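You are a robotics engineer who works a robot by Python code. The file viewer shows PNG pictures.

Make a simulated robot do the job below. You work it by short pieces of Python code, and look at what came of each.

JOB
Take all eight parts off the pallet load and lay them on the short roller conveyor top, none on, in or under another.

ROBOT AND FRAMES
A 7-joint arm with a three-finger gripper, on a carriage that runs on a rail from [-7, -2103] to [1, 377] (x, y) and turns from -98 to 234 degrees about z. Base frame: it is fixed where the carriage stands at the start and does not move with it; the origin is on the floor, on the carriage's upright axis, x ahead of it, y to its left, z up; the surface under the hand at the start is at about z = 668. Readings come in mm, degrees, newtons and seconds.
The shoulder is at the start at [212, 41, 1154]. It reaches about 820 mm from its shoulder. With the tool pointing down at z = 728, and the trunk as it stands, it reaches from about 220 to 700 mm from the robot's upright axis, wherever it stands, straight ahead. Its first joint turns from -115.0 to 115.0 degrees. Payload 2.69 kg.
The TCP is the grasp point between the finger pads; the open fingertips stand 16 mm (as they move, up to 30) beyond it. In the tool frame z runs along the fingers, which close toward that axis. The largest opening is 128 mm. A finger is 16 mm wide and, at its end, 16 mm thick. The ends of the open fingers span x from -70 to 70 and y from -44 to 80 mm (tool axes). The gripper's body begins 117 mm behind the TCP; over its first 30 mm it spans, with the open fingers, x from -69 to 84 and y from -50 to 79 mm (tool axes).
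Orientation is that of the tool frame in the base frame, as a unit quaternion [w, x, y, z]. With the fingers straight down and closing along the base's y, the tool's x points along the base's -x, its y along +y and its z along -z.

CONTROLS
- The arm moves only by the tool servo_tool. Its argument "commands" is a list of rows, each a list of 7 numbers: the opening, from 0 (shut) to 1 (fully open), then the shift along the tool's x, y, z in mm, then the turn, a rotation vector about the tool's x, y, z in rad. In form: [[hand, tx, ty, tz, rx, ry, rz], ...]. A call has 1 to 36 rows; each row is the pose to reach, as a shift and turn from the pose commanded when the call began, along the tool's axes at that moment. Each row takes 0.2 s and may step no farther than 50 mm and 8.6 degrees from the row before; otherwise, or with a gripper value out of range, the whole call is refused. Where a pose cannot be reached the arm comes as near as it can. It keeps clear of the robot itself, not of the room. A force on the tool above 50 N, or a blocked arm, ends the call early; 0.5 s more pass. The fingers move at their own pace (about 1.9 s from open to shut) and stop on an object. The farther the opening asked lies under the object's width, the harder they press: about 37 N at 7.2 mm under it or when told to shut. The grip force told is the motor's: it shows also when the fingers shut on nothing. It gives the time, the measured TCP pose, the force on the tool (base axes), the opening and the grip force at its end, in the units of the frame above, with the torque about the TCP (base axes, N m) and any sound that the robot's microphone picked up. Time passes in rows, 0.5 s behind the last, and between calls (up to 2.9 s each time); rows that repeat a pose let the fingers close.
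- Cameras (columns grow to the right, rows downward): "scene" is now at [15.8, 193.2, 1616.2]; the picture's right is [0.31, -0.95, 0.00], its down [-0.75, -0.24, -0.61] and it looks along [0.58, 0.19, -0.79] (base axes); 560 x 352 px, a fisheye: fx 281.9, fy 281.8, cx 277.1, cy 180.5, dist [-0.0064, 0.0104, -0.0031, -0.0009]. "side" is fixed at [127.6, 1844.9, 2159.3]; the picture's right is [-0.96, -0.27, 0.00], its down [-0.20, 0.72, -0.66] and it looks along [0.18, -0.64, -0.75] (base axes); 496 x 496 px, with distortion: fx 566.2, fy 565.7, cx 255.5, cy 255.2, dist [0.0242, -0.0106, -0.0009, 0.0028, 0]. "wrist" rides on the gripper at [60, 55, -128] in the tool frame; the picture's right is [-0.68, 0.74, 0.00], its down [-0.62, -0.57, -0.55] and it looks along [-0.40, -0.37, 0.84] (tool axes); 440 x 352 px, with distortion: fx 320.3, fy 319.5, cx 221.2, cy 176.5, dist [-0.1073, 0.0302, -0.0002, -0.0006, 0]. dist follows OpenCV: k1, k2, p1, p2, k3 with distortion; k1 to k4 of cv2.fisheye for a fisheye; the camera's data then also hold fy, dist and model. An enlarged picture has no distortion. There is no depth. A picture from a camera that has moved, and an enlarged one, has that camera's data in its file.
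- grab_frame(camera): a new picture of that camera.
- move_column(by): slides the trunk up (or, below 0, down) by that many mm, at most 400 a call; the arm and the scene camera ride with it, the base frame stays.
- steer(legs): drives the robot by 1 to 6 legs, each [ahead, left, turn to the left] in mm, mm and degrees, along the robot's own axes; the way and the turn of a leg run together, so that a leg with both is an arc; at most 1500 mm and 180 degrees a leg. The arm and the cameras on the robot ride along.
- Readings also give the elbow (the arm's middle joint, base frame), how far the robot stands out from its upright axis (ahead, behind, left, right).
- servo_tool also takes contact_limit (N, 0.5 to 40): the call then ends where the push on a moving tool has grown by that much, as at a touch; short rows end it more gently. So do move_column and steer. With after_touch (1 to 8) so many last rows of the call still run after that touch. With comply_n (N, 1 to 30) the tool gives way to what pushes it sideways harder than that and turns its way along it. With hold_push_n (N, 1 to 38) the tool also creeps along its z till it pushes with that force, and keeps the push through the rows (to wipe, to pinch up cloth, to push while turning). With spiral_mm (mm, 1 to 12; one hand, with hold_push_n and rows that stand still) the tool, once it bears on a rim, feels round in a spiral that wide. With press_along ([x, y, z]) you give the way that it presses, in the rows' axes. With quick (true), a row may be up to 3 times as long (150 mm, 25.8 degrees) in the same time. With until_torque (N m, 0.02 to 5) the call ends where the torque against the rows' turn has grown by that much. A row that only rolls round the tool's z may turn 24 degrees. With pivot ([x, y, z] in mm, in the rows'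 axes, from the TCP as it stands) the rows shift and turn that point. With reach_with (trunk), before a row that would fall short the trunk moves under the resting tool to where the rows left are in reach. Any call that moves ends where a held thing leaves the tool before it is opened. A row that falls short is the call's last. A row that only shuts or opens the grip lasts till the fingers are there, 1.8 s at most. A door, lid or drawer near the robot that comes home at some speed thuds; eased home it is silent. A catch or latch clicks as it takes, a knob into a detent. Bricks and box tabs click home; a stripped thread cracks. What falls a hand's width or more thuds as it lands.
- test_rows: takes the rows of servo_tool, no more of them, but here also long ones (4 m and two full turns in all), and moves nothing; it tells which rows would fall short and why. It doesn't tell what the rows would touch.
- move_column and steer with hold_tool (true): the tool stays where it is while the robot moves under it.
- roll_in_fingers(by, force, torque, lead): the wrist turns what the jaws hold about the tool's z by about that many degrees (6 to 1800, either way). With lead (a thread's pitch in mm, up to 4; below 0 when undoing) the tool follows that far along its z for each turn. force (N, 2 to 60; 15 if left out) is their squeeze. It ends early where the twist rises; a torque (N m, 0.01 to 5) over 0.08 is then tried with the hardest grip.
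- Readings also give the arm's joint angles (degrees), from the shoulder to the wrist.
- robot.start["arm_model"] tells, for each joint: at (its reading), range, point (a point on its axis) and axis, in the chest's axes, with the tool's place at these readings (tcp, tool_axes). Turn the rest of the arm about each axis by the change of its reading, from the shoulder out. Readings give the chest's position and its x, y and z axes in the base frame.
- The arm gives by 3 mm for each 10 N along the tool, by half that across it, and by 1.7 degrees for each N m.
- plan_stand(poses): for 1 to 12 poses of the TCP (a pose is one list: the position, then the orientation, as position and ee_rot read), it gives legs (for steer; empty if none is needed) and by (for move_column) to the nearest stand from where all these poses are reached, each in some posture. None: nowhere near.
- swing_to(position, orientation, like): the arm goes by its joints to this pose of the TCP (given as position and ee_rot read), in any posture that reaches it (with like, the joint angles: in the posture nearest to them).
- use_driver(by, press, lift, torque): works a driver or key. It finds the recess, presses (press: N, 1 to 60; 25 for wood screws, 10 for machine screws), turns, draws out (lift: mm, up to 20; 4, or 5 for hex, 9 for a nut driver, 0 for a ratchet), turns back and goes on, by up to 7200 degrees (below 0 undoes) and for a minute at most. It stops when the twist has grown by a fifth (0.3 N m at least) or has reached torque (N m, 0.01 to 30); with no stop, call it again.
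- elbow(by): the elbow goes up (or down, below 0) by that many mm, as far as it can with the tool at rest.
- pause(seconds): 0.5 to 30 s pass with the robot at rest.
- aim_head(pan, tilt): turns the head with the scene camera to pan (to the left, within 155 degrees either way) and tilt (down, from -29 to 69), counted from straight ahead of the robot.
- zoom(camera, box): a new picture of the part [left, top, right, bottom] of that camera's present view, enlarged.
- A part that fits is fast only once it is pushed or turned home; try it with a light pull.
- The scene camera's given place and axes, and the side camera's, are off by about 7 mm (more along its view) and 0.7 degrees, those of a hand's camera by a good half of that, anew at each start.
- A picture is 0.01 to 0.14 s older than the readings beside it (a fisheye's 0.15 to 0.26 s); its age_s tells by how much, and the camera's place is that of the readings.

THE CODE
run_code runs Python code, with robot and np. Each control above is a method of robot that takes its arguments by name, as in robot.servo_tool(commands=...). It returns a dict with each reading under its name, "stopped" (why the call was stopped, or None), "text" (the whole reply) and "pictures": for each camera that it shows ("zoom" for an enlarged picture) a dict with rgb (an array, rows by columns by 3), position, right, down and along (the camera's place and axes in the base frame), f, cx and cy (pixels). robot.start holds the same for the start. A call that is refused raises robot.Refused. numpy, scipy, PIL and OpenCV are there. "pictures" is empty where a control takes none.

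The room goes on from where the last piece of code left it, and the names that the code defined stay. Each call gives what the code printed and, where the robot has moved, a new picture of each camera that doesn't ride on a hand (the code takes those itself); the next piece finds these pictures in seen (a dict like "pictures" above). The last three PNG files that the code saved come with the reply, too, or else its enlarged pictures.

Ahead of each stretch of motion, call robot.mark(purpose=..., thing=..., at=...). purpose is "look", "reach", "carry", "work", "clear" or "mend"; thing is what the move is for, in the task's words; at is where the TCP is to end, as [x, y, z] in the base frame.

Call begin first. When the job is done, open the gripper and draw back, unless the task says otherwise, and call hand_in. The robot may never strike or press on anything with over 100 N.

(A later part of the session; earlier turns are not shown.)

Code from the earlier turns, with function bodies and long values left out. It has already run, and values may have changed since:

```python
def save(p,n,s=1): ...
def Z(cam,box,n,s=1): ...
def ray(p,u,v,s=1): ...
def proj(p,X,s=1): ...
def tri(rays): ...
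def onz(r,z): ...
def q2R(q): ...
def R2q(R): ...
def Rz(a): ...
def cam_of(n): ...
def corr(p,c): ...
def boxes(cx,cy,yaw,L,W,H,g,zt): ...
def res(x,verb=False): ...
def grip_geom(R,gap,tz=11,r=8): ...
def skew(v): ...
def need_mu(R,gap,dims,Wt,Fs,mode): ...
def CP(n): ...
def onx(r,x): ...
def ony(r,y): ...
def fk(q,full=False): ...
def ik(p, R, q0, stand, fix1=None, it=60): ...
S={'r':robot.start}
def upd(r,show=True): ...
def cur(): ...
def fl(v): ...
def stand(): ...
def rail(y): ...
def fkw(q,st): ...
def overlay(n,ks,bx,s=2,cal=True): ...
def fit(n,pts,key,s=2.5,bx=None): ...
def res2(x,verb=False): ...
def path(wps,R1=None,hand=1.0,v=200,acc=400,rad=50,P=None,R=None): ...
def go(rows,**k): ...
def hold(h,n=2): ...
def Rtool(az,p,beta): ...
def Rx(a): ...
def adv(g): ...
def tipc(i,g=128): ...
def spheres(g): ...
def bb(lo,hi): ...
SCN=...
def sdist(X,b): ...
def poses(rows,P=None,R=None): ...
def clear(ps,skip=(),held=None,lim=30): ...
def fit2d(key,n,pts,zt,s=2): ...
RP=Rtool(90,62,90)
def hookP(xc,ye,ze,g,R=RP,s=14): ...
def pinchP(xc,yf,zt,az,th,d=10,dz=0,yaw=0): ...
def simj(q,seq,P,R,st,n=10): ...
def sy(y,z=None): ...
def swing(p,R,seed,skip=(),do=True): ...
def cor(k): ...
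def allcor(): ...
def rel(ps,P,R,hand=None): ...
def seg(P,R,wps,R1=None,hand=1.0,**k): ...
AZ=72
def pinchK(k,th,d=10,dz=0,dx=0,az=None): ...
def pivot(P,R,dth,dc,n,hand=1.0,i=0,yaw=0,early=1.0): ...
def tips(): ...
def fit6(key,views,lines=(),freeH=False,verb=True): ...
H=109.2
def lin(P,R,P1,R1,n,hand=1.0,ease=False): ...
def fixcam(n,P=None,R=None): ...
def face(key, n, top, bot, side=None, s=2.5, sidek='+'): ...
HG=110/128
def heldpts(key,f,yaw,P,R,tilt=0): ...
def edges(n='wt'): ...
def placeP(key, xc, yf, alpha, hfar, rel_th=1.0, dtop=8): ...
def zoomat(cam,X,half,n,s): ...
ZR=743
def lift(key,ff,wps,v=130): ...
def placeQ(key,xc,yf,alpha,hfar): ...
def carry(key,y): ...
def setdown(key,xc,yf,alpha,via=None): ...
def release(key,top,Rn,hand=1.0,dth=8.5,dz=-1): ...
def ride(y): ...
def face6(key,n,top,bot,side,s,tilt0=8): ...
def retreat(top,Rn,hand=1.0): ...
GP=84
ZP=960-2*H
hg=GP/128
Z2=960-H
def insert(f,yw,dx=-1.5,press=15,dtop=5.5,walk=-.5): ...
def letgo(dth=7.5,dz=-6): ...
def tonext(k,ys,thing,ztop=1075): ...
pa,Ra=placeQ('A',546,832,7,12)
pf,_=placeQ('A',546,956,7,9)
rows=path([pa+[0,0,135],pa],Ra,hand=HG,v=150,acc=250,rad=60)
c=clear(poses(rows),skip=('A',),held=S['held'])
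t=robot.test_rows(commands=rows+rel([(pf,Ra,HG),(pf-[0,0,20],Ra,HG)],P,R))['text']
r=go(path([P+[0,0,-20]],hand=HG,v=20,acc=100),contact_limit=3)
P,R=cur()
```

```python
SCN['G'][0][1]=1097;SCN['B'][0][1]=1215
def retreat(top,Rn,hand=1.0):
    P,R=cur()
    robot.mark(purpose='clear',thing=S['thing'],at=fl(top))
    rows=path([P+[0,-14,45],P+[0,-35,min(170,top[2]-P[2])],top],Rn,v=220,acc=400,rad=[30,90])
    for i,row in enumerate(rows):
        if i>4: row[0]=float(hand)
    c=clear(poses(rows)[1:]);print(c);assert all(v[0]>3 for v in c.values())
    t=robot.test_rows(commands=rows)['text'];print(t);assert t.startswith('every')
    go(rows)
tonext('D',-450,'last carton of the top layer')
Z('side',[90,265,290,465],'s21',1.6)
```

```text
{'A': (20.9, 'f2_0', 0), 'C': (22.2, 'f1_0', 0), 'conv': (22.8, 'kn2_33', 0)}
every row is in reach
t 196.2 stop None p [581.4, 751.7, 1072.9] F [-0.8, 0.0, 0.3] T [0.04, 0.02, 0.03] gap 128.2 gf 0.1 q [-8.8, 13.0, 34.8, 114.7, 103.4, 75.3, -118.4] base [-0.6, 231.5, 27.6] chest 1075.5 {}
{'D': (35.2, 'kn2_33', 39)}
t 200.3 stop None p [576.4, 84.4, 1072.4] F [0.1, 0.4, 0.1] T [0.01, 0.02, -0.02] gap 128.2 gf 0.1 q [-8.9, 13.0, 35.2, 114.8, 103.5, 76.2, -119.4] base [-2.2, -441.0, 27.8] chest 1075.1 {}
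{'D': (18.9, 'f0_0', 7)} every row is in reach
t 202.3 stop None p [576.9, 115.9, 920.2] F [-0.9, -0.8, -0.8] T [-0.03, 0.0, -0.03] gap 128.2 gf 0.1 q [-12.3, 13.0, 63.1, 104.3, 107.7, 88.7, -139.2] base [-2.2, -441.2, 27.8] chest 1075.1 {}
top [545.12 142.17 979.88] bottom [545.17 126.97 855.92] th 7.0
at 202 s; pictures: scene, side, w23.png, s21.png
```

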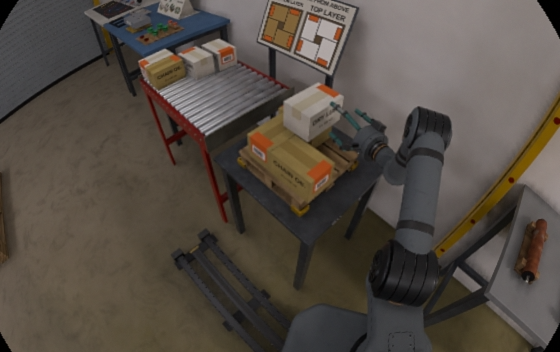

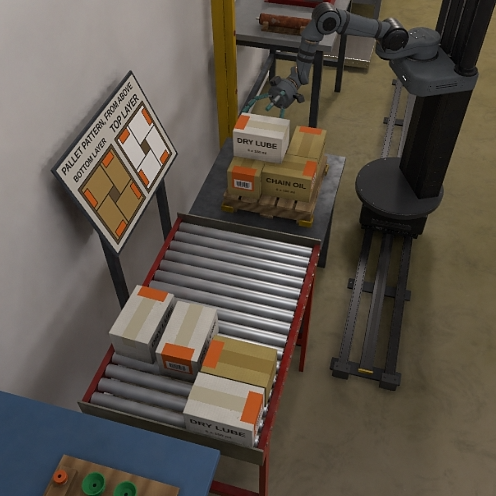

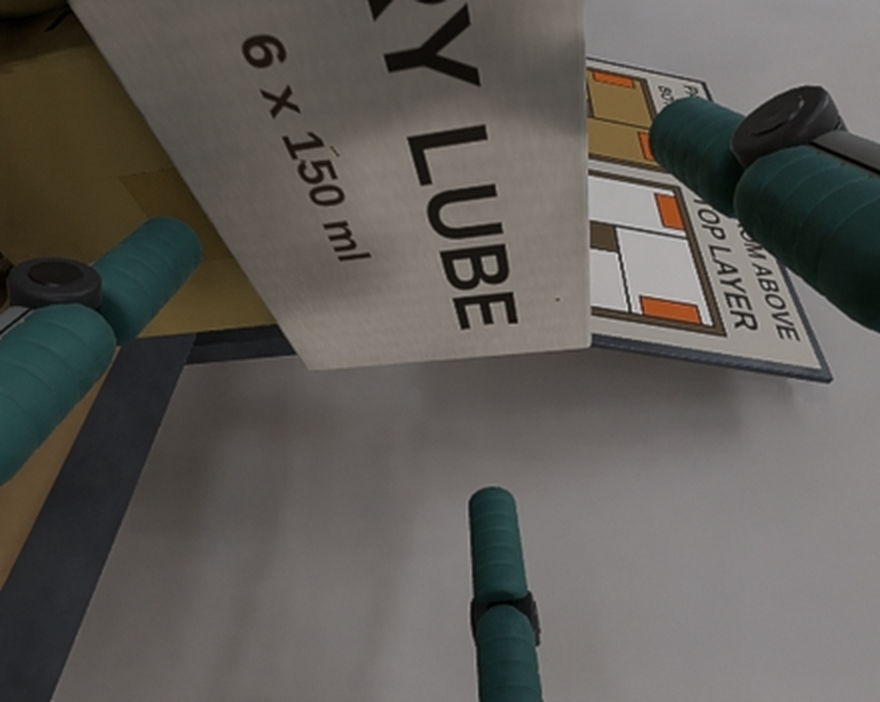

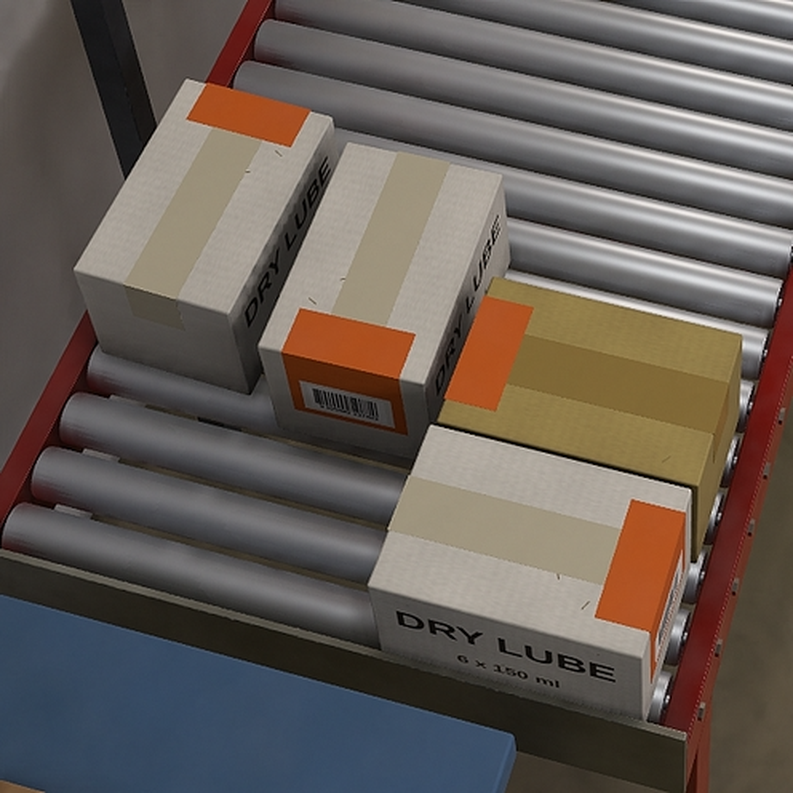

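```python
fit2d('C','s21',{'+-':(187,79),'--':(333,118),'++':(73,268),'-+':(231,315)},852,1.6)
fit2d('A','s21',{'+-':(347,142),'--':(502,175),'++':(258,346),'-+':(424,385)},852,1.6)
fit2d('G','s21',{'+-':(494,277),'--':(743,333),'++':(437,418),'-+':(698,486)},852,1.6)
fit2d('B','s21',{'+-':(431,424),'--':(692,491),'++':(367,583),'-+':(645,658)},852,1.6)
def insert(f,yw,dx=-1.5,press=15,dtop=5.5,walk=-.5,fwd=3):
    P,R=cur()
    p0,R0_=pinchP(f[0]+dx,f[1],f[2],AZ,6.3,dtop-6.7,0.8,yw)
    ps=seg(P,R,[p0+[0,0,5]],R0_,v=45,acc=150)
    ps+=[(p0+[0,0,.5],R0_,1.0)]
    ps+=pivot(p0,R0_,-1,[0,fwd,-press],4,yaw=yw)
    ps+=pivot(*ps[-1][:2],-4.8,[0,0,-1],5,yaw=yw)
    ps+=pivot(*ps[-1][:2],-.3,[0,walk+3-fwd,press-1.5],4,yaw=yw)
    r=go(rel(ps,P,R));tips();S['cmd']=ps[-1][:2];return r
fD=face('D','w23',[(584,0),(591,345)],[(72,0),(308,369)],[(308,369),(590,348)],s=2)
r=insert(fD[0],fD[1],press=14,fwd=4)
Z('wrist',[0,0,440,352],'w24',2)
```

```text
C [ 685.5  1022.34  797.4 ] -2.9 res [-0.3 -0.3 -0.1 -0.5 -1.3  1.   1.7 -0.2]
A [ 544.3  1043.29  797.4 ] 0.69 res [-0.2  0.1 -0.2 -0.2 -0.   0.4  0.4 -0.3]
G [ 377.3  1096.32  797.4 ] -0.46 res [ 0.6 -1.6 -0.2  0.8 -0.6  1.3  0.1 -0.5]
B [ 380.87 1218.14  797.4 ] -0.58 res [-0.4 -0.3 -0.2 -0.9 -1.2  0.8  1.8  0.5]
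face [548.27 158.84 960.27] off [-0.02 -0.86  0.27 -0.35  0.26  0.21] rms 0.72 | top rim [ -0.55 -10.11  10.75] bottom rim [ -0.37 -23.36  11.87]
t 206.2 stop None p [579.8, 138.5, 905.8] F [1.5, -1.3, 0.2] T [0.26, 0.17, -0.06] gap 128.6 gf 0.9 q [-13.6, 11.9, 73.0, 94.9, 108.1, 97.4, -141.1] base [-2.2, -441.1, 27.8] chest 1075.0 {}
top [548.36 156.98 968.71] bottom [547.74 157.91 843.49] th -0.4
at 206 s; pictures: scene, side, w24.png
```

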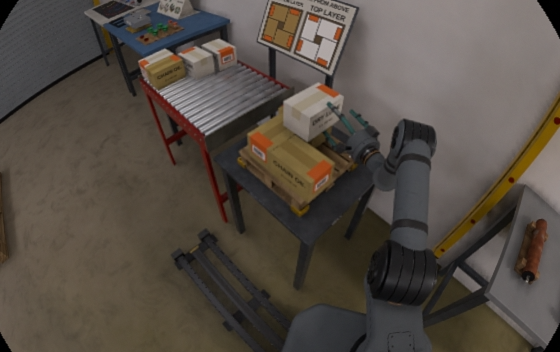

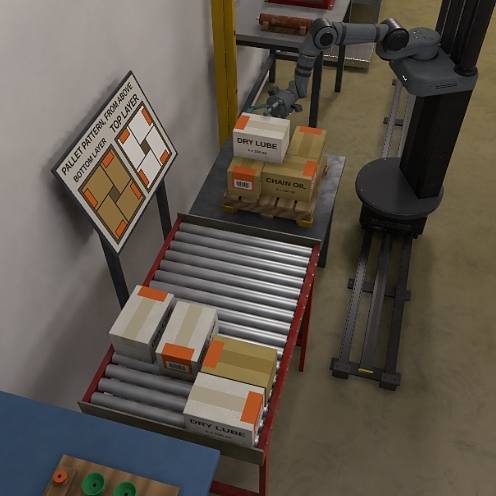

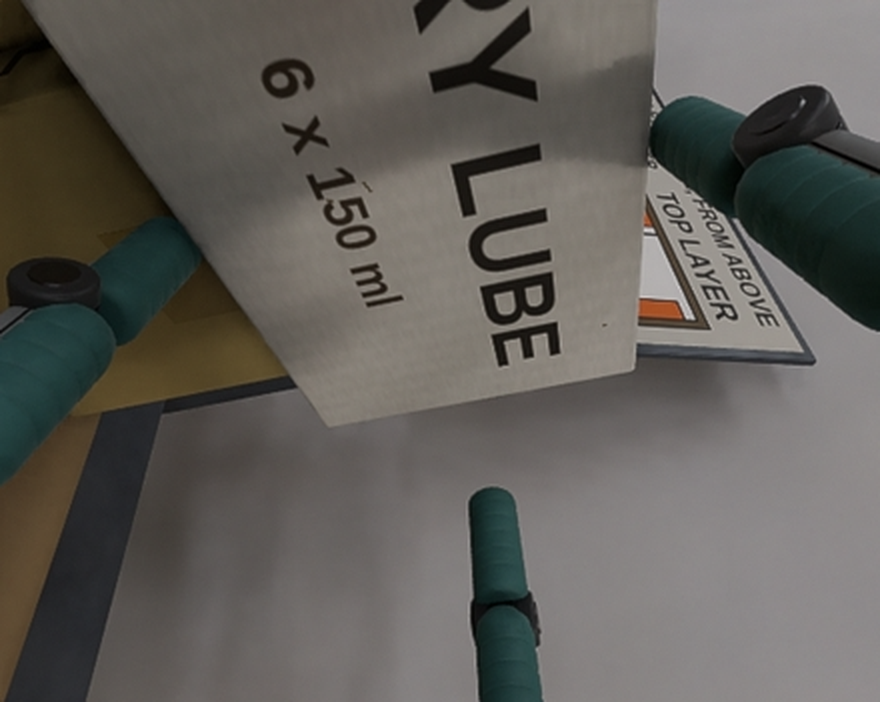

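```python
fD=face('D','w24',[(657,0),(636,369)],[(25,0),(328,428)],[(328,428),(635,371)],s=2)
def walk(dy=4.5,dth=.8,dz=2):
    Pc,Rc=S['cmd'];ps=pivot(Pc,Rc,dth,[0,dy,dz],2);go(rel(ps,Pc,Rc));S['cmd']=ps[-1][:2];Z('wrist',[0,0,440,352],'w24',2)
if fD[2][1]<5: walk()
```

```text
face [548.47 160.35 961.61] off [ 0.17  0.66  1.61 -0.74  0.03 -0.04] rms 0.26 | top rim [ 2.34  4.3  -0.86] bottom rim [ 1.78  5.1  -0.88]
t 206.9 stop None p [580.7, 142.8, 906.4] F [0.7, -4.1, -1.8] T [0.2, 0.14, 0.06] gap 128.6 gf 0.8 q [-13.8, 11.8, 72.2, 94.8, 109.0, 95.3, -139.9] base [-2.2, -441.2, 27.8] chest 1075.1 {}
at 207 s; pictures: scene, side, w24.png
```

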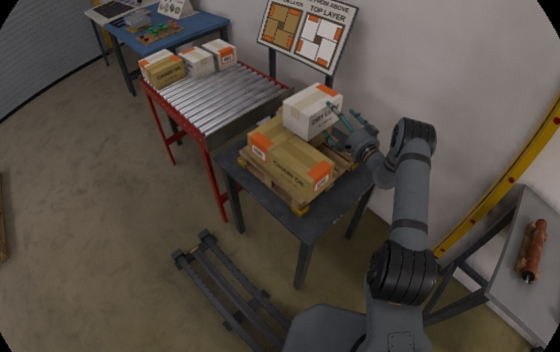

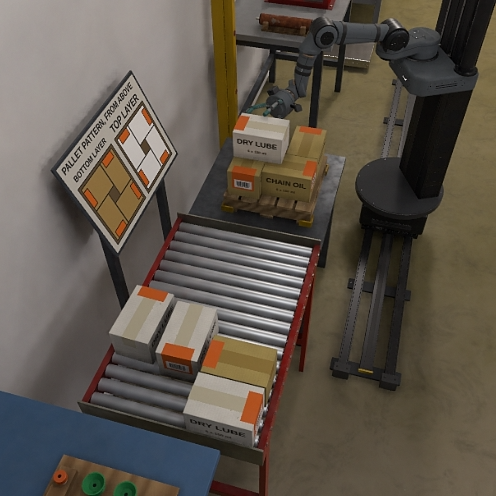

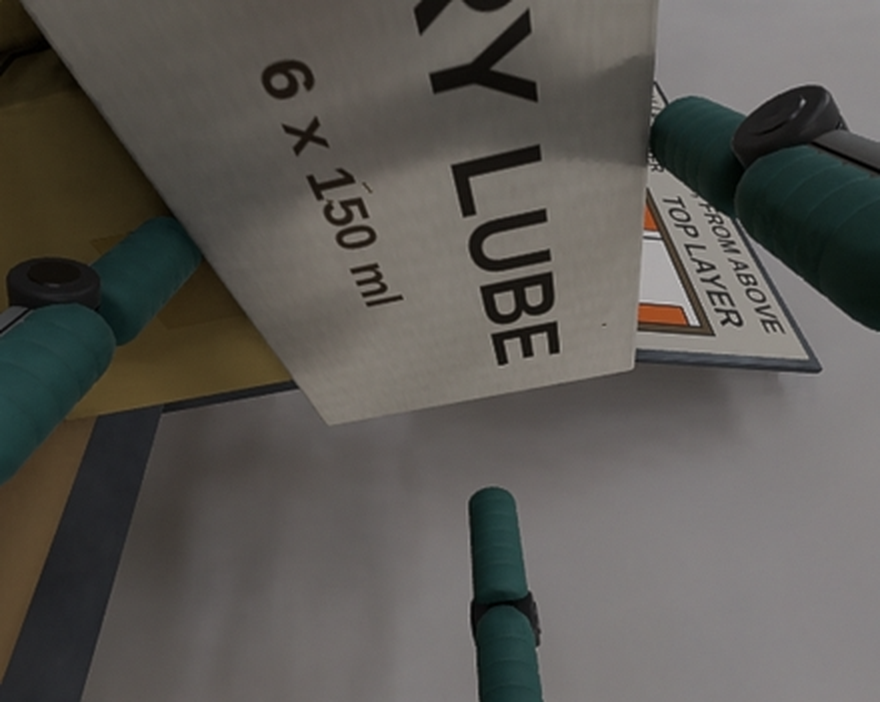

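```python
fD=face('D','w24',[(658,0),(635,367)],[(25,0),(328,426)],[(328,426),(634,369)],s=2)
robot.mark(purpose='carry',thing=S['thing'],at=fl(placeP('D',377,879,11,0)[0]))
r=lift('D',fD,[[0,0,30],[-10,10,60]],v=100);edges()
```

```text
face [548.85 165.   961.64] off [ 0.56  5.3   1.64 -0.39 -0.31  0.03] rms 0.84 | top rim [ 3.01  4.89 -0.67] bottom rim [ 2.16  3.76 -0.69]
{'E': (-0.2, 'held', 0), 'F': (3.3, 'held', 0), 'H': (0.5, 'held', 0)}
t 210.3 stop None p [570.9, 152.0, 967.9] F [-0.5, -0.1, -8.2] T [-0.67, -0.27, 0.01] gap 126.8 gf 30.3 q [-15.7, 12.5, 60.1, 102.9, 111.3, 90.7, -135.9] base [-2.2, -441.2, 27.8] chest 1075.1 {}
top [ 539.94  172.86 1029.35] bottom [539.66 170.06 905.71] th 1.3
at 210 s; pictures: scene, side, wt.png
```

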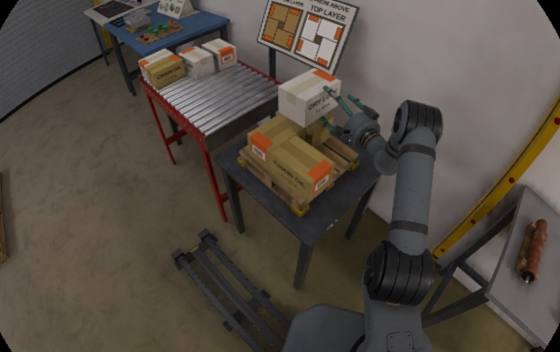

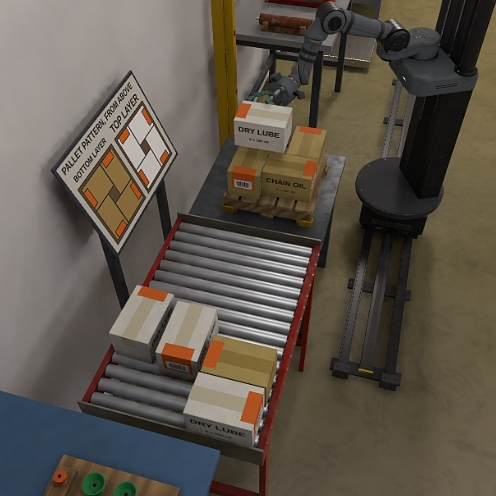

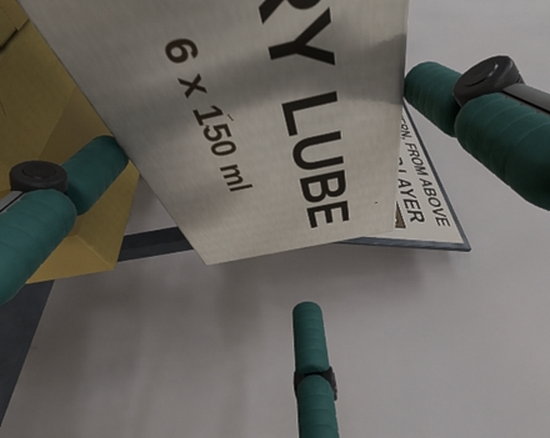

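```python
carry('D',185)
setdown('D',378,879,11)
assert S['r']['stopped']
letgo(6.5,-5)
```

```text
{'H': (37.5, 'kn2_33', 4), 'E': (38.5, 'kn2_76', 18)}
t 213.9 stop None p [575.3, 765.2, 968.1] F [0.0, -0.5, -8.6] T [-0.72, -0.28, 0.01] gap 126.8 gf 30.5 q [-15.7, 12.5, 60.2, 102.8, 111.3, 90.7, -135.8] base [0.2, 173.2, 27.7] chest 1074.6 {}
{'A': (-7.5, 'held', 6), 'conv': (11.3, 'held', 11), 'G': (22.0, 'held', 11)}
Traceback (most recent call last):
  File "code75", line 3, in <module>
    setdown('D',378,879,11)
    ~~~~~~~^^^^^^^^^^^^^^^^
  File "code46", line 14, in setdown
    c=clear(poses(rows),skip=(key,),held=S['held']);print(c);assert all(v[0]>5 for v in c.values())
                                                                    ~~~^^^^^^^^^^^^^^^^^^^^^^^^^^^^
AssertionError
at 214 s; pictures: scene, side
```

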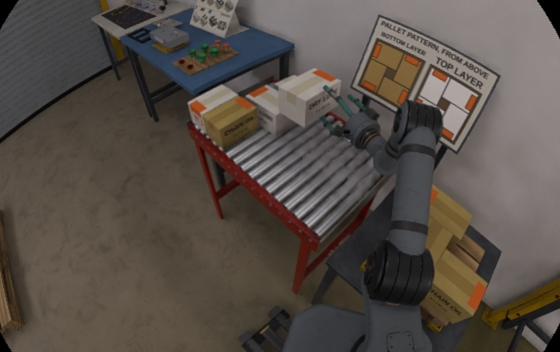

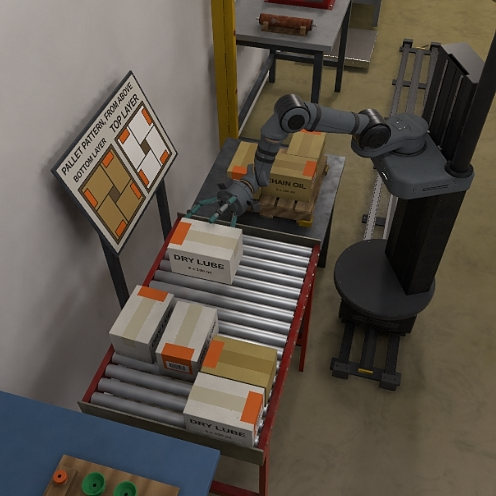

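```python
def setdown(key,xc,yf,alpha,hi=70,rad=60,lim=5):
    pa,Ra=placeQ(key,xc,yf,alpha,7)
    robot.mark(purpose='carry',thing=S['thing'],at=fl(pa-[0,0,12]))
    P,R=cur()
    rows=path([pa+[0,0,hi],pa],Ra,hand=HG,v=170,acc=250,rad=rad)
    c=clear(poses(rows),skip=(key,),held=S['held']);print(c);assert all(v[0]>lim for v in c.values())
    t=robot.test_rows(commands=rows+rel([(pa-[0,0,20],Ra,HG)],P,R))['text'];print(t);assert t.startswith('every')
    r=go(rows);assert not r['stopped']
    P,R=cur();r=go(path([P+[0,0,-22]],hand=HG,v=20,acc=100),contact_limit=3);tips()
    P,R=cur();print('lowest',(S['held']@R.T+P)[:,2].min())
    SCN[key]=[np.array([xc,yf+SCN[key][1][1]/2,ZR+H/2]),SCN[key][1],0.]
setdown('D',378,879,11,hi=130)
assert S['r']['stopped']
letgo(6.5,-5)
```

```text
{'A': (15.9, 'held', 7), 'conv': (9.3, 'held', 12), 'G': (21.4, 'held', 12)}
every row is in reach
t 216.9 stop None p [410.2, 868.7, 828.5] F [0.2, -1.0, -8.6] T [-0.65, -0.28, 0.01] gap 126.8 gf 29.9 q [-35.4, 9.9, 75.0, 103.2, 134.0, 92.4, -150.4] base [0.2, 173.7, 27.7] chest 1074.2 {}
t 218.6 stop stopped in row 6: the force on the tool changed by as much as was asked; the commanded pose now lies on the row's line, as far along as the tool got p [409.4, 869.0, 816.0] F [0.4, 1.6, -5.2] T [-0.22, -0.21, -0.1] gap 126.8 gf 29.5 q [-35.5, 9.8, 78.3, 100.4, 133.6, 93.9, -150.8] base [0.1, 176.8, 27.8] chest 1074.2 {}
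top [378.64 899.45 873.41] bottom [377.69 876.45 751.91] th 10.7
lowest 738.1552488828164
t 221.5 stop None p [409.4, 864.3, 814.3] F [0.2, -0.7, 0.0] T [-0.03, -0.02, 0.01] gap 128.1 gf 0.0 q [-36.1, 10.3, 72.2, 104.8, 138.6, 82.9, -148.4] base [0.1, 176.7, 27.8] chest 1073.9 {}
top [378.11 901.76 867.89] bottom [377.35 862.92 749.3 ] th 18.1
[]
at 222 s; pictures: scene, side, wt.png
```

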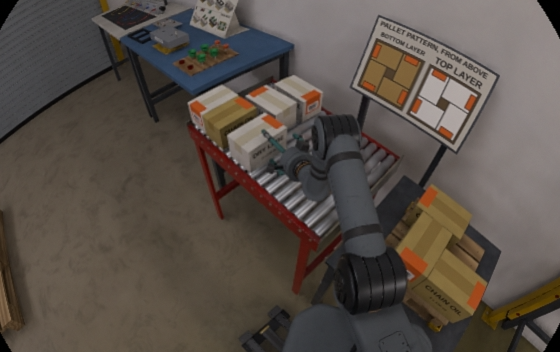

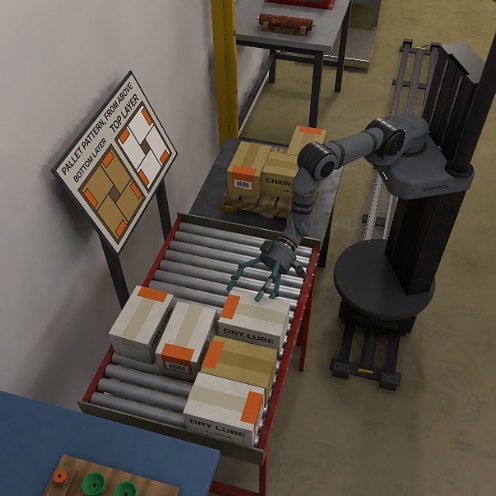

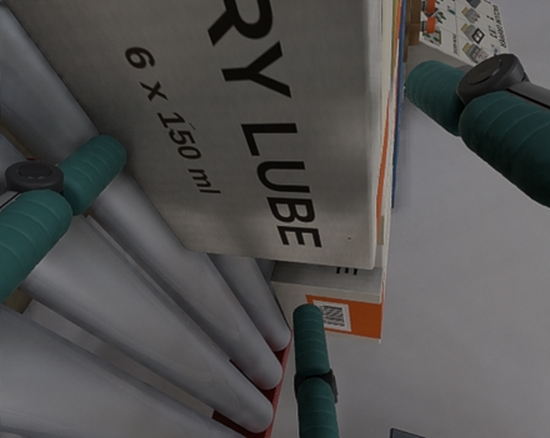

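```python
tonext('F',-680,'second carton of the bottom layer',ztop=968)
```

```text
{'D': (14.7, 'f2_0', 0), 'conv': (28.4, 'kn2_33', 0)}
every row is in reach
t 223.4 stop None p [431.8, 803.5, 968.6] F [-0.3, -0.3, -0.2] T [0.01, 0.01, 0.06] gap 128.1 gf 0.0 q [-30.6, 14.3, 49.9, 127.0, 122.4, 96.5, -149.9] base [0.1, 176.7, 27.8] chest 1073.9 {}
{'E': (40.1, 'kn2_33', 31), 'F': (40.1, 'kn2_33', 41)}
t 228.2 stop None p [429.2, -52.0, 969.7] F [-0.5, 0.7, -0.2] T [0.01, 0.02, 0.02] gap 128.1 gf 0.1 q [-30.6, 14.2, 50.0, 127.0, 122.4, 96.6, -149.9] base [-4.8, -679.9, 27.5] chest 1073.6 {}
{'F': (18.9, 'f0_0', 8)} every row is in reach
t 230.4 stop None p [428.8, -6.6, 809.2] F [0.2, 0.1, -0.1] T [0.02, -0.02, -0.01] gap 128.1 gf 0.1 q [-32.9, 11.8, 83.0, 96.9, 125.6, 100.2, -152.9] base [-4.8, -680.2, 27.5] chest 1073.6 {}
top [397.09  19.52 868.92] bottom [396.74   4.14 745.08] th 7.1
at 230 s; pictures: scene, side, w23.png
```

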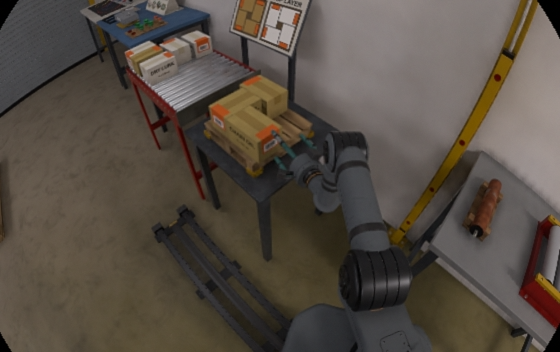

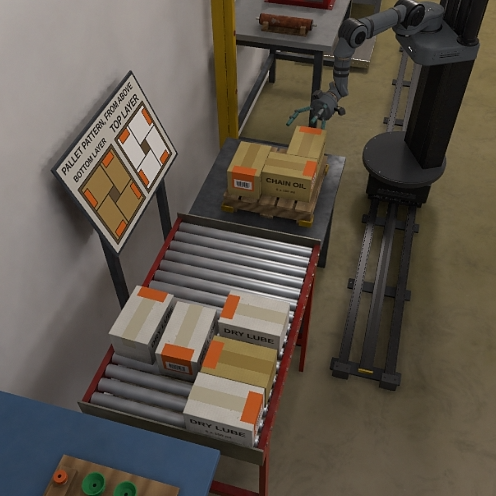

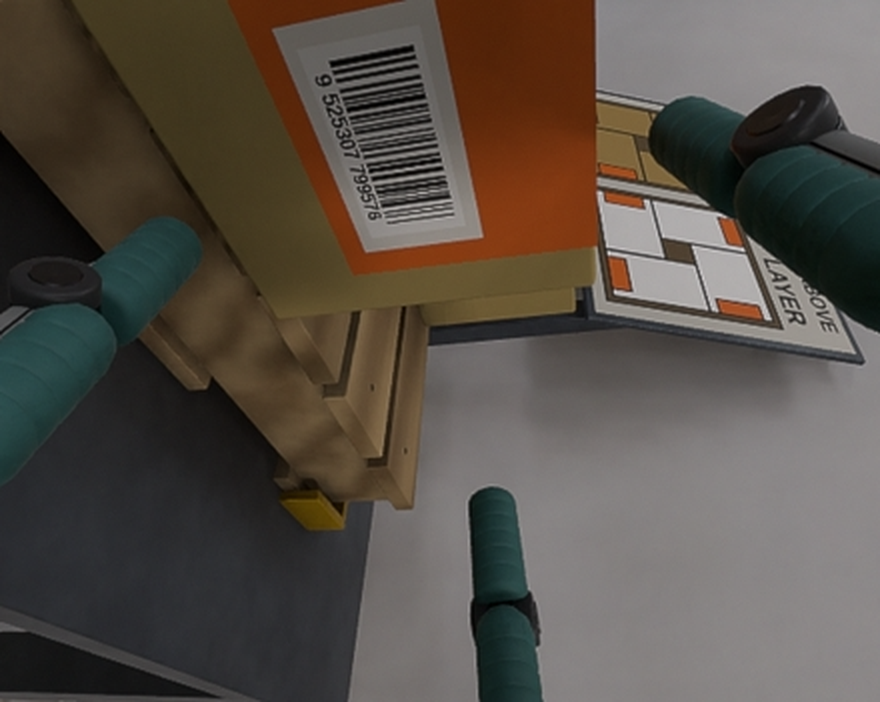

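```python
fF=face('F','w23',[(594,0),(596,246)],[(75,0),(277,319)],[(277,319),(594,286)],s=2)
r=insert(fF[0],fF[1],dtop=6.2)
Z('wrist',[0,0,440,352],'w24',2)
```

```text
face [396.63  34.58 851.16] off [ 0.1  -2.75  0.36 -0.94  0.05  0.2 ] rms 0.5 | top rim [ 2.96 -8.45  8.88] bottom rim [  2.78 -21.86  10.11]
t 234.4 stop None p [426.3, 16.5, 795.7] F [0.1, -3.1, -2.8] T [0.35, 0.13, 0.14] gap 128.4 gf 0.9 q [-34.0, 10.3, 93.6, 81.6, 126.9, 104.2, -150.8] base [-4.8, -680.1, 27.5] chest 1073.5 {}
top [394.57  34.78 858.42] bottom [394.58  36.07 733.37] th -0.6
at 234 s; pictures: scene, side, w24.png
```

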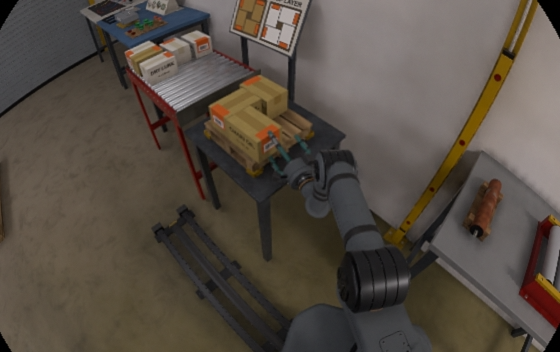

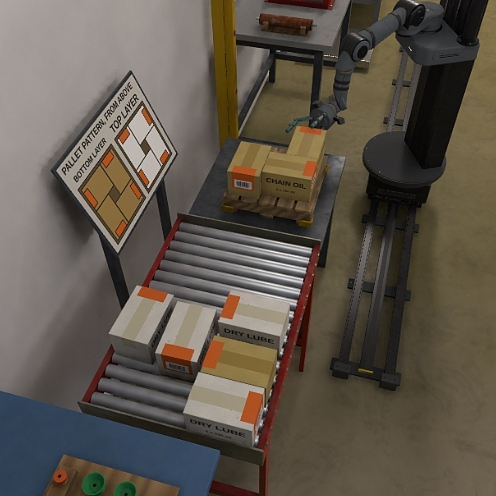

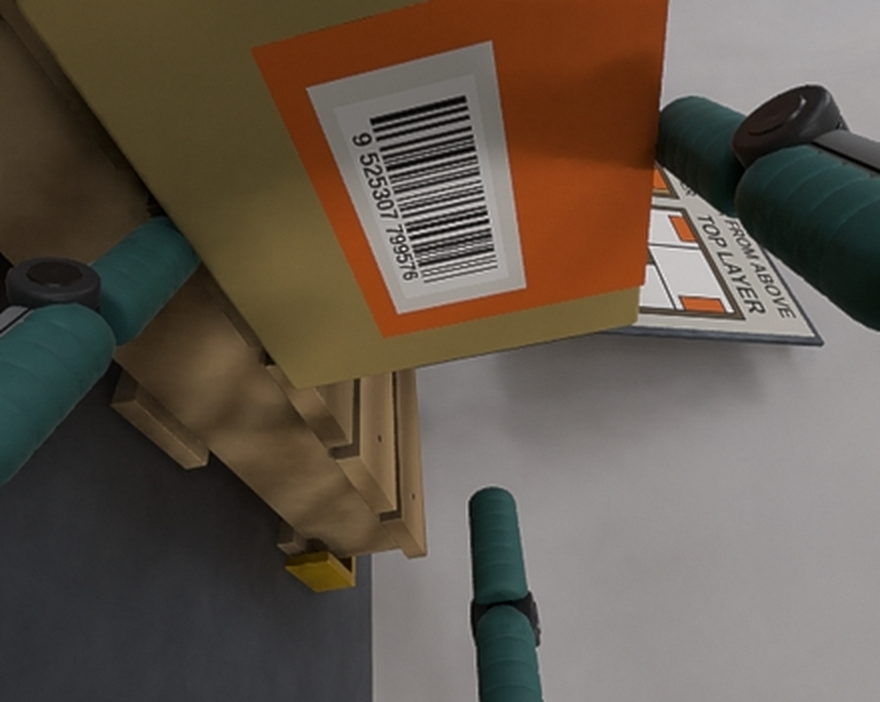

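```python
fF=face('F','w24',[(667,0),(643,285)],[(14,0),(296,388)],[(296,388),(638,321)],s=2)
assert fF[2][1]>4.5 and fF[3][1]>4.5
robot.mark(purpose='carry',thing=S['thing'],at=fl(placeP('F',686,724,7,0)[0]))
r=lift('F',fF,[[0,-18,25],[5,-25,110],[190,-80,172]],v=150);edges()
Z('side',[90,240,310,460],'s21',1.6)
```

```text
face [397.11  35.51 851.83] off [ 0.58 -1.82  1.03 -0.12 -0.02  0.03] rms 0.16 | top rim [ 0.05  6.94 -1.33] bottom rim [ 0.05  8.07 -1.18]
{'E': (-0.2, 'held', 0), 'pallet': (-2.2, 'held', 1), 'H': (21.9, 'held', 9)}
t 239.3 stop None p [618.1, -62.0, 965.9] F [0.6, -0.2, -10.2] T [-1.19, -0.33, 0.02] gap 127.2 gf 31.5 q [-16.6, 13.8, 66.5, 84.3, 111.9, 80.3, -123.2] base [-4.8, -680.2, 27.5] chest 1074.6 {}
top [ 586.54  -41.92 1027.51] bottom [587.17 -43.4  903.51] th 0.7
at 239 s; pictures: scene, side, wt.png, s21.png
```

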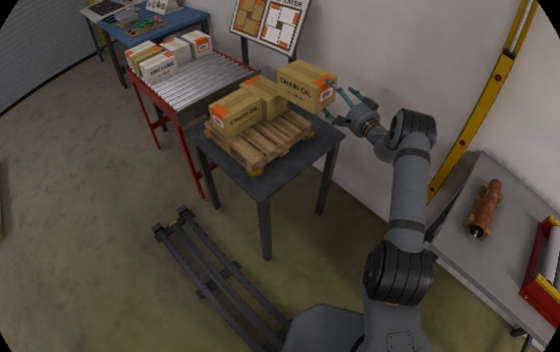

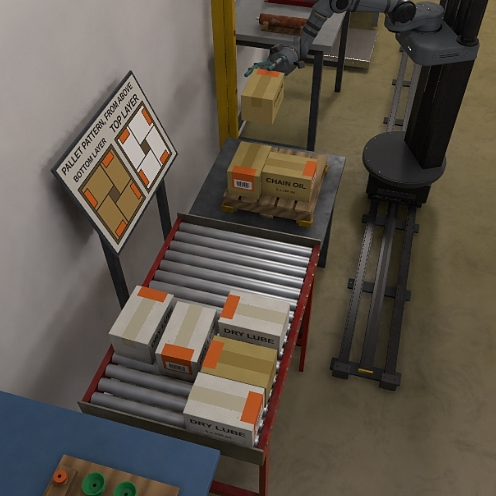

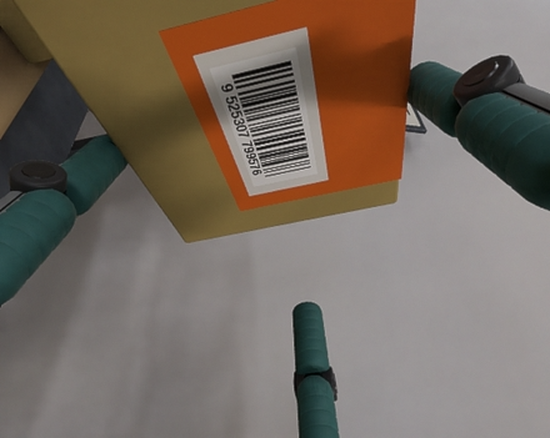

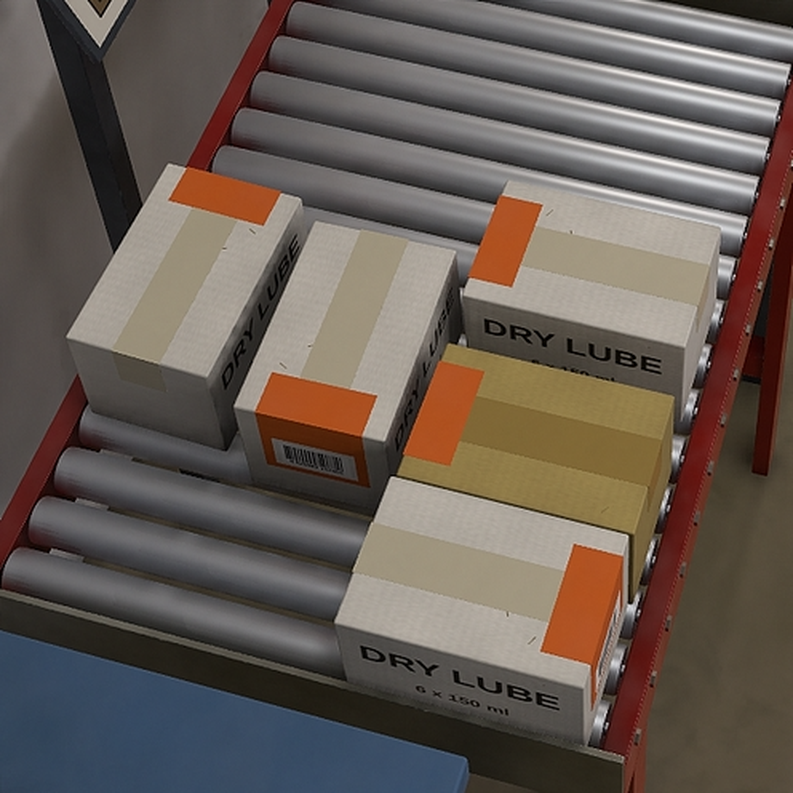

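```python
fit2d('C','s21',{'+-':(168,163),'--':(302,198),'++':(65,336),'-+':(209,377)},852,1.6)
fit2d('A','s21',{'+-':(314,220),'--':(456,251),'++':(233,406),'-+':(384,442)},852,1.6)
fit2d('D','s21',{'+-':(507,179),'--':(720,229),'++':(461,295),'-+':(685,349)},852,1.6)
carry('F',245)
setdown('F',686,724,7,hi=165,rad=55)
assert S['r']['stopped']
letgo(8.5,-5)
```

```text
C [ 686.25 1023.49  797.4 ] -2.63 res [-0.5 -0.3  0.5 -0.2 -1.3  0.3  1.3  0.2]
A [ 544.94 1044.69  797.4 ] 0.55 res [-0.8  0.4  0.3 -0.3 -0.   0.4  0.6 -0.5]
D [379.77 937.06 797.4 ] -0.93 res [-0.8  0.7 -0.3 -0.7 -0.1  0.1  1.3 -0.1]
{'H': (35.1, 'kn2_33', 23)}
t 244.2 stop None p [613.0, 858.9, 965.5] F [1.0, 0.6, -10.3] T [-1.19, -0.34, 0.02] gap 127.2 gf 31.4 q [-16.6, 13.8, 66.8, 84.0, 111.9, 80.6, -123.4] base [1.0, 230.4, 28.7] chest 1074.4 {}
{'C': (19.9, 'held', 12), 'H': (23.0, 'w6', 12), 'conv': (7.7, 'kn2_33', 12), 'stop1': (25.6, 'body', 12)}
every row is in reach
t 247.9 stop None p [711.2, 710.4, 829.3] F [0.5, 0.2, -11.1] T [-1.19, -0.3, 0.03] gap 127.2 gf 30.8 q [-0.1, 14.1, 89.8, 58.5, 94.2, 79.7, -116.7] base [1.0, 230.8, 28.7] chest 1074.4 {}
t 249.9 stop stopped in row 7: the force on the tool changed by as much as was asked; the commanded pose now lies on the row's line, as far along as the tool got p [712.3, 711.1, 811.8] F [0.5, 0.4, -7.8] T [-0.76, -0.36, -0.02] gap 126.7 gf 31.0 q [1.2, 12.4, 95.3, 51.2, 94.3, 79.8, -114.7] base [1.0, 230.8, 28.7] chest 1074.4 {}
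top [681.62 736.67 871.53] bottom [681.37 725.15 748.48] th 5.4
lowest 738.5579637251046
t 252.8 stop None p [713.3, 702.4, 808.7] F [-1.1, -0.1, 1.6] T [0.01, 0.09, -0.03] gap 128.1 gf 0.0 q [-0.4, 14.8, 87.1, 60.9, 92.6, 71.6, -114.4] base [1.0, 230.8, 28.7] chest 1075.6 {}
top [682.12 736.68 864.44] bottom [681.62 705.6  743.58] th 14.4
[]
at 253 s; pictures: scene, side, wt.png
```

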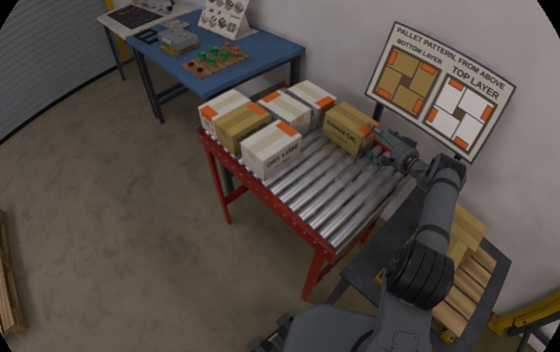

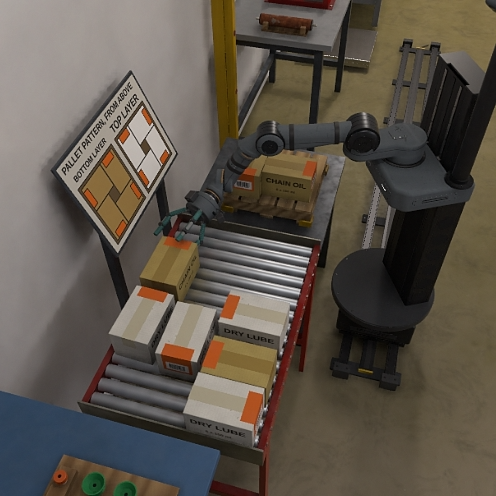

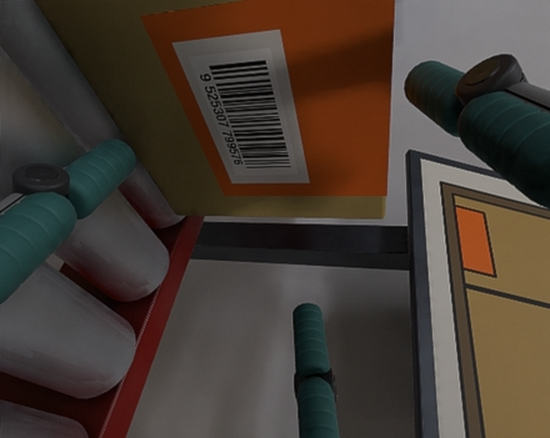

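```python
ph=hookP(578,373,Z2,GP)
retreat(ph+[0,stand()[1]+135,75],RP,hand=hg)
robot.mark(purpose='reach',thing='far edge of the last carton',at=fl(ph))
ride(-135)
Z('side',[210,110,335,235],'s22',1.6)
```

```text
{'F': (16.6, 'f2_0', 0), 'conv': (8.7, 'f2_0', 0)}
every row is in reach
t 255.9 stop None p [578.6, 770.4, 945.3] F [1.4, 0.2, 0.3] T [-0.01, 0.02, -0.02] gap 83.8 gf 0.0 q [-8.5, 1.3, 54.1, 49.6, 5.0, 72.5, 6.1] base [1.0, 230.7, 28.7] chest 1075.6 {}
{'F': (57.0, 'f1_0', 0), 'H': (58.9, 'f2_0', 49)}
t 258.3 stop None p [577.0, 401.9, 944.4] F [0.4, 0.1, -0.5] T [-0.03, -0.05, 0.0] gap 83.8 gf 0.1 q [-8.5, 1.3, 54.1, 49.7, 5.2, 72.4, 5.9] base [-1.8, -134.7, 28.4] chest 1074.1 {}
at 258 s; pictures: scene, side, s22.png
```

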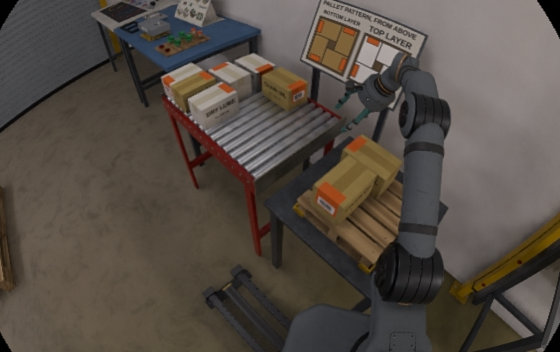

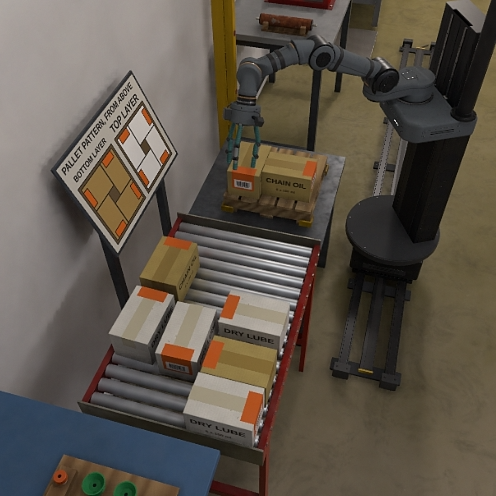

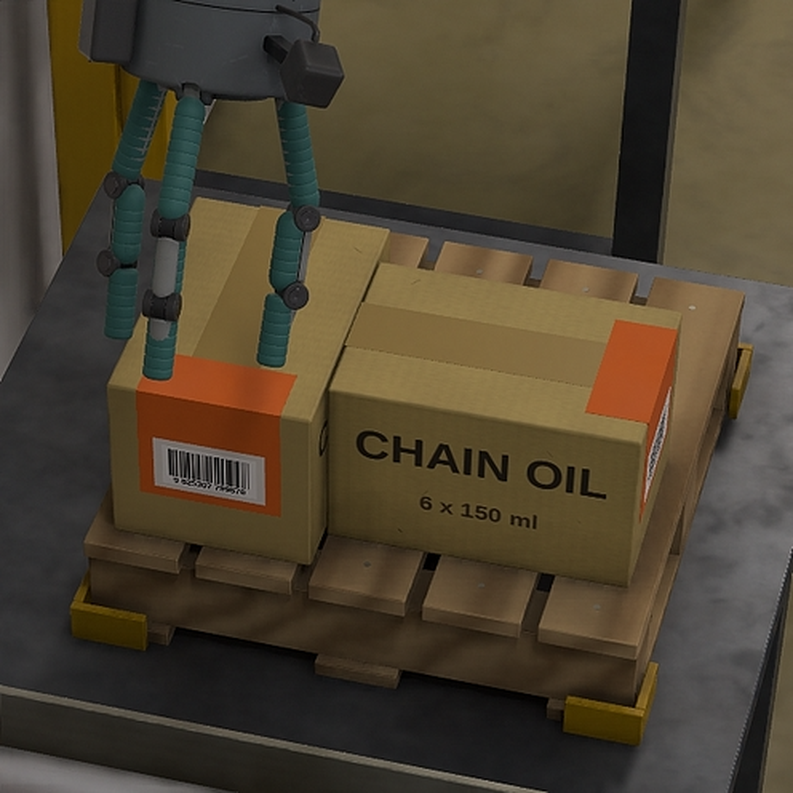

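```python
fit2d('H','s22',{'+-':(196,198),'--':(389,230),'++':(106,382),'-+':(311,423)},Z2,1.6)
fit2d('E','s22',{'+-':(381,263),'--':(683,312),'++':(329,387),'-+':(641,446)},Z2,1.6)
print('pallet front',onz(ray(CP('s22'),746,293,1.6),ZP),onz(ray(CP('s22'),430,239,1.6),ZP))
rows=path([ph+[0,3,25],ph],RP,hand=hg,v=110,acc=300,rad=15)
c=clear(poses(rows));print(c);assert all(v[0]>4 for v in c.values())
go(rows)
pe=hookP(581,210,Z2,GP)
robot.mark(purpose='work',thing='last carton: draw it over the pallet edge',at=fl(pe))
rows=path([pe],RP,hand=hg,v=70,acc=120);t=robot.test_rows(commands=rows)['text'];assert t.startswith('every'),t
r=go(rows);assert not r['stopped']
zoomat('scene',[500,130,800],62,'h10',1.5);Z('side',[215,100,340,225],'s22',1.6)
```

```text
H [578.54 276.04 796.2 ] -0.48 res [-0.3 -1.2 -0.4 -0.4 -0.7  2.4  1.5 -0.8]
E [427.38 277.25 796.2 ] -0.38 res [-0.2 -1.4 -0.2  1.  -0.2  1.6  0.6 -1.2]
pallet front [321.79  53.69 741.6 ] [524.91  51.89 741.6 ]
{'H': (6.7, 'f2_18', 5), 'E': (27.2, 'kn2_33', 5)}
t 260.1 stop None p [578.4, 398.6, 871.8] F [0.2, 0.2, -0.4] T [0.02, 0.01, 0.0] gap 83.8 gf 0.1 q [-8.8, 2.2, 58.9, 57.7, 14.1, 59.2, 2.3] base [-0.8, -132.9, 28.2] chest 1074.9 {}
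t 263.4 stop None p [578.3, 242.1, 872.0] F [0.6, 5.0, 5.5] T [-0.02, 0.02, 0.05] gap 83.8 gf 0.1 q [0.8, 7.6, 43.5, 91.7, 28.5, 49.4, -24.0] base [-0.8, -132.9, 28.2] chest 1074.9 {}
at 263 s; pictures: scene, side, h10.png, s22.png
```

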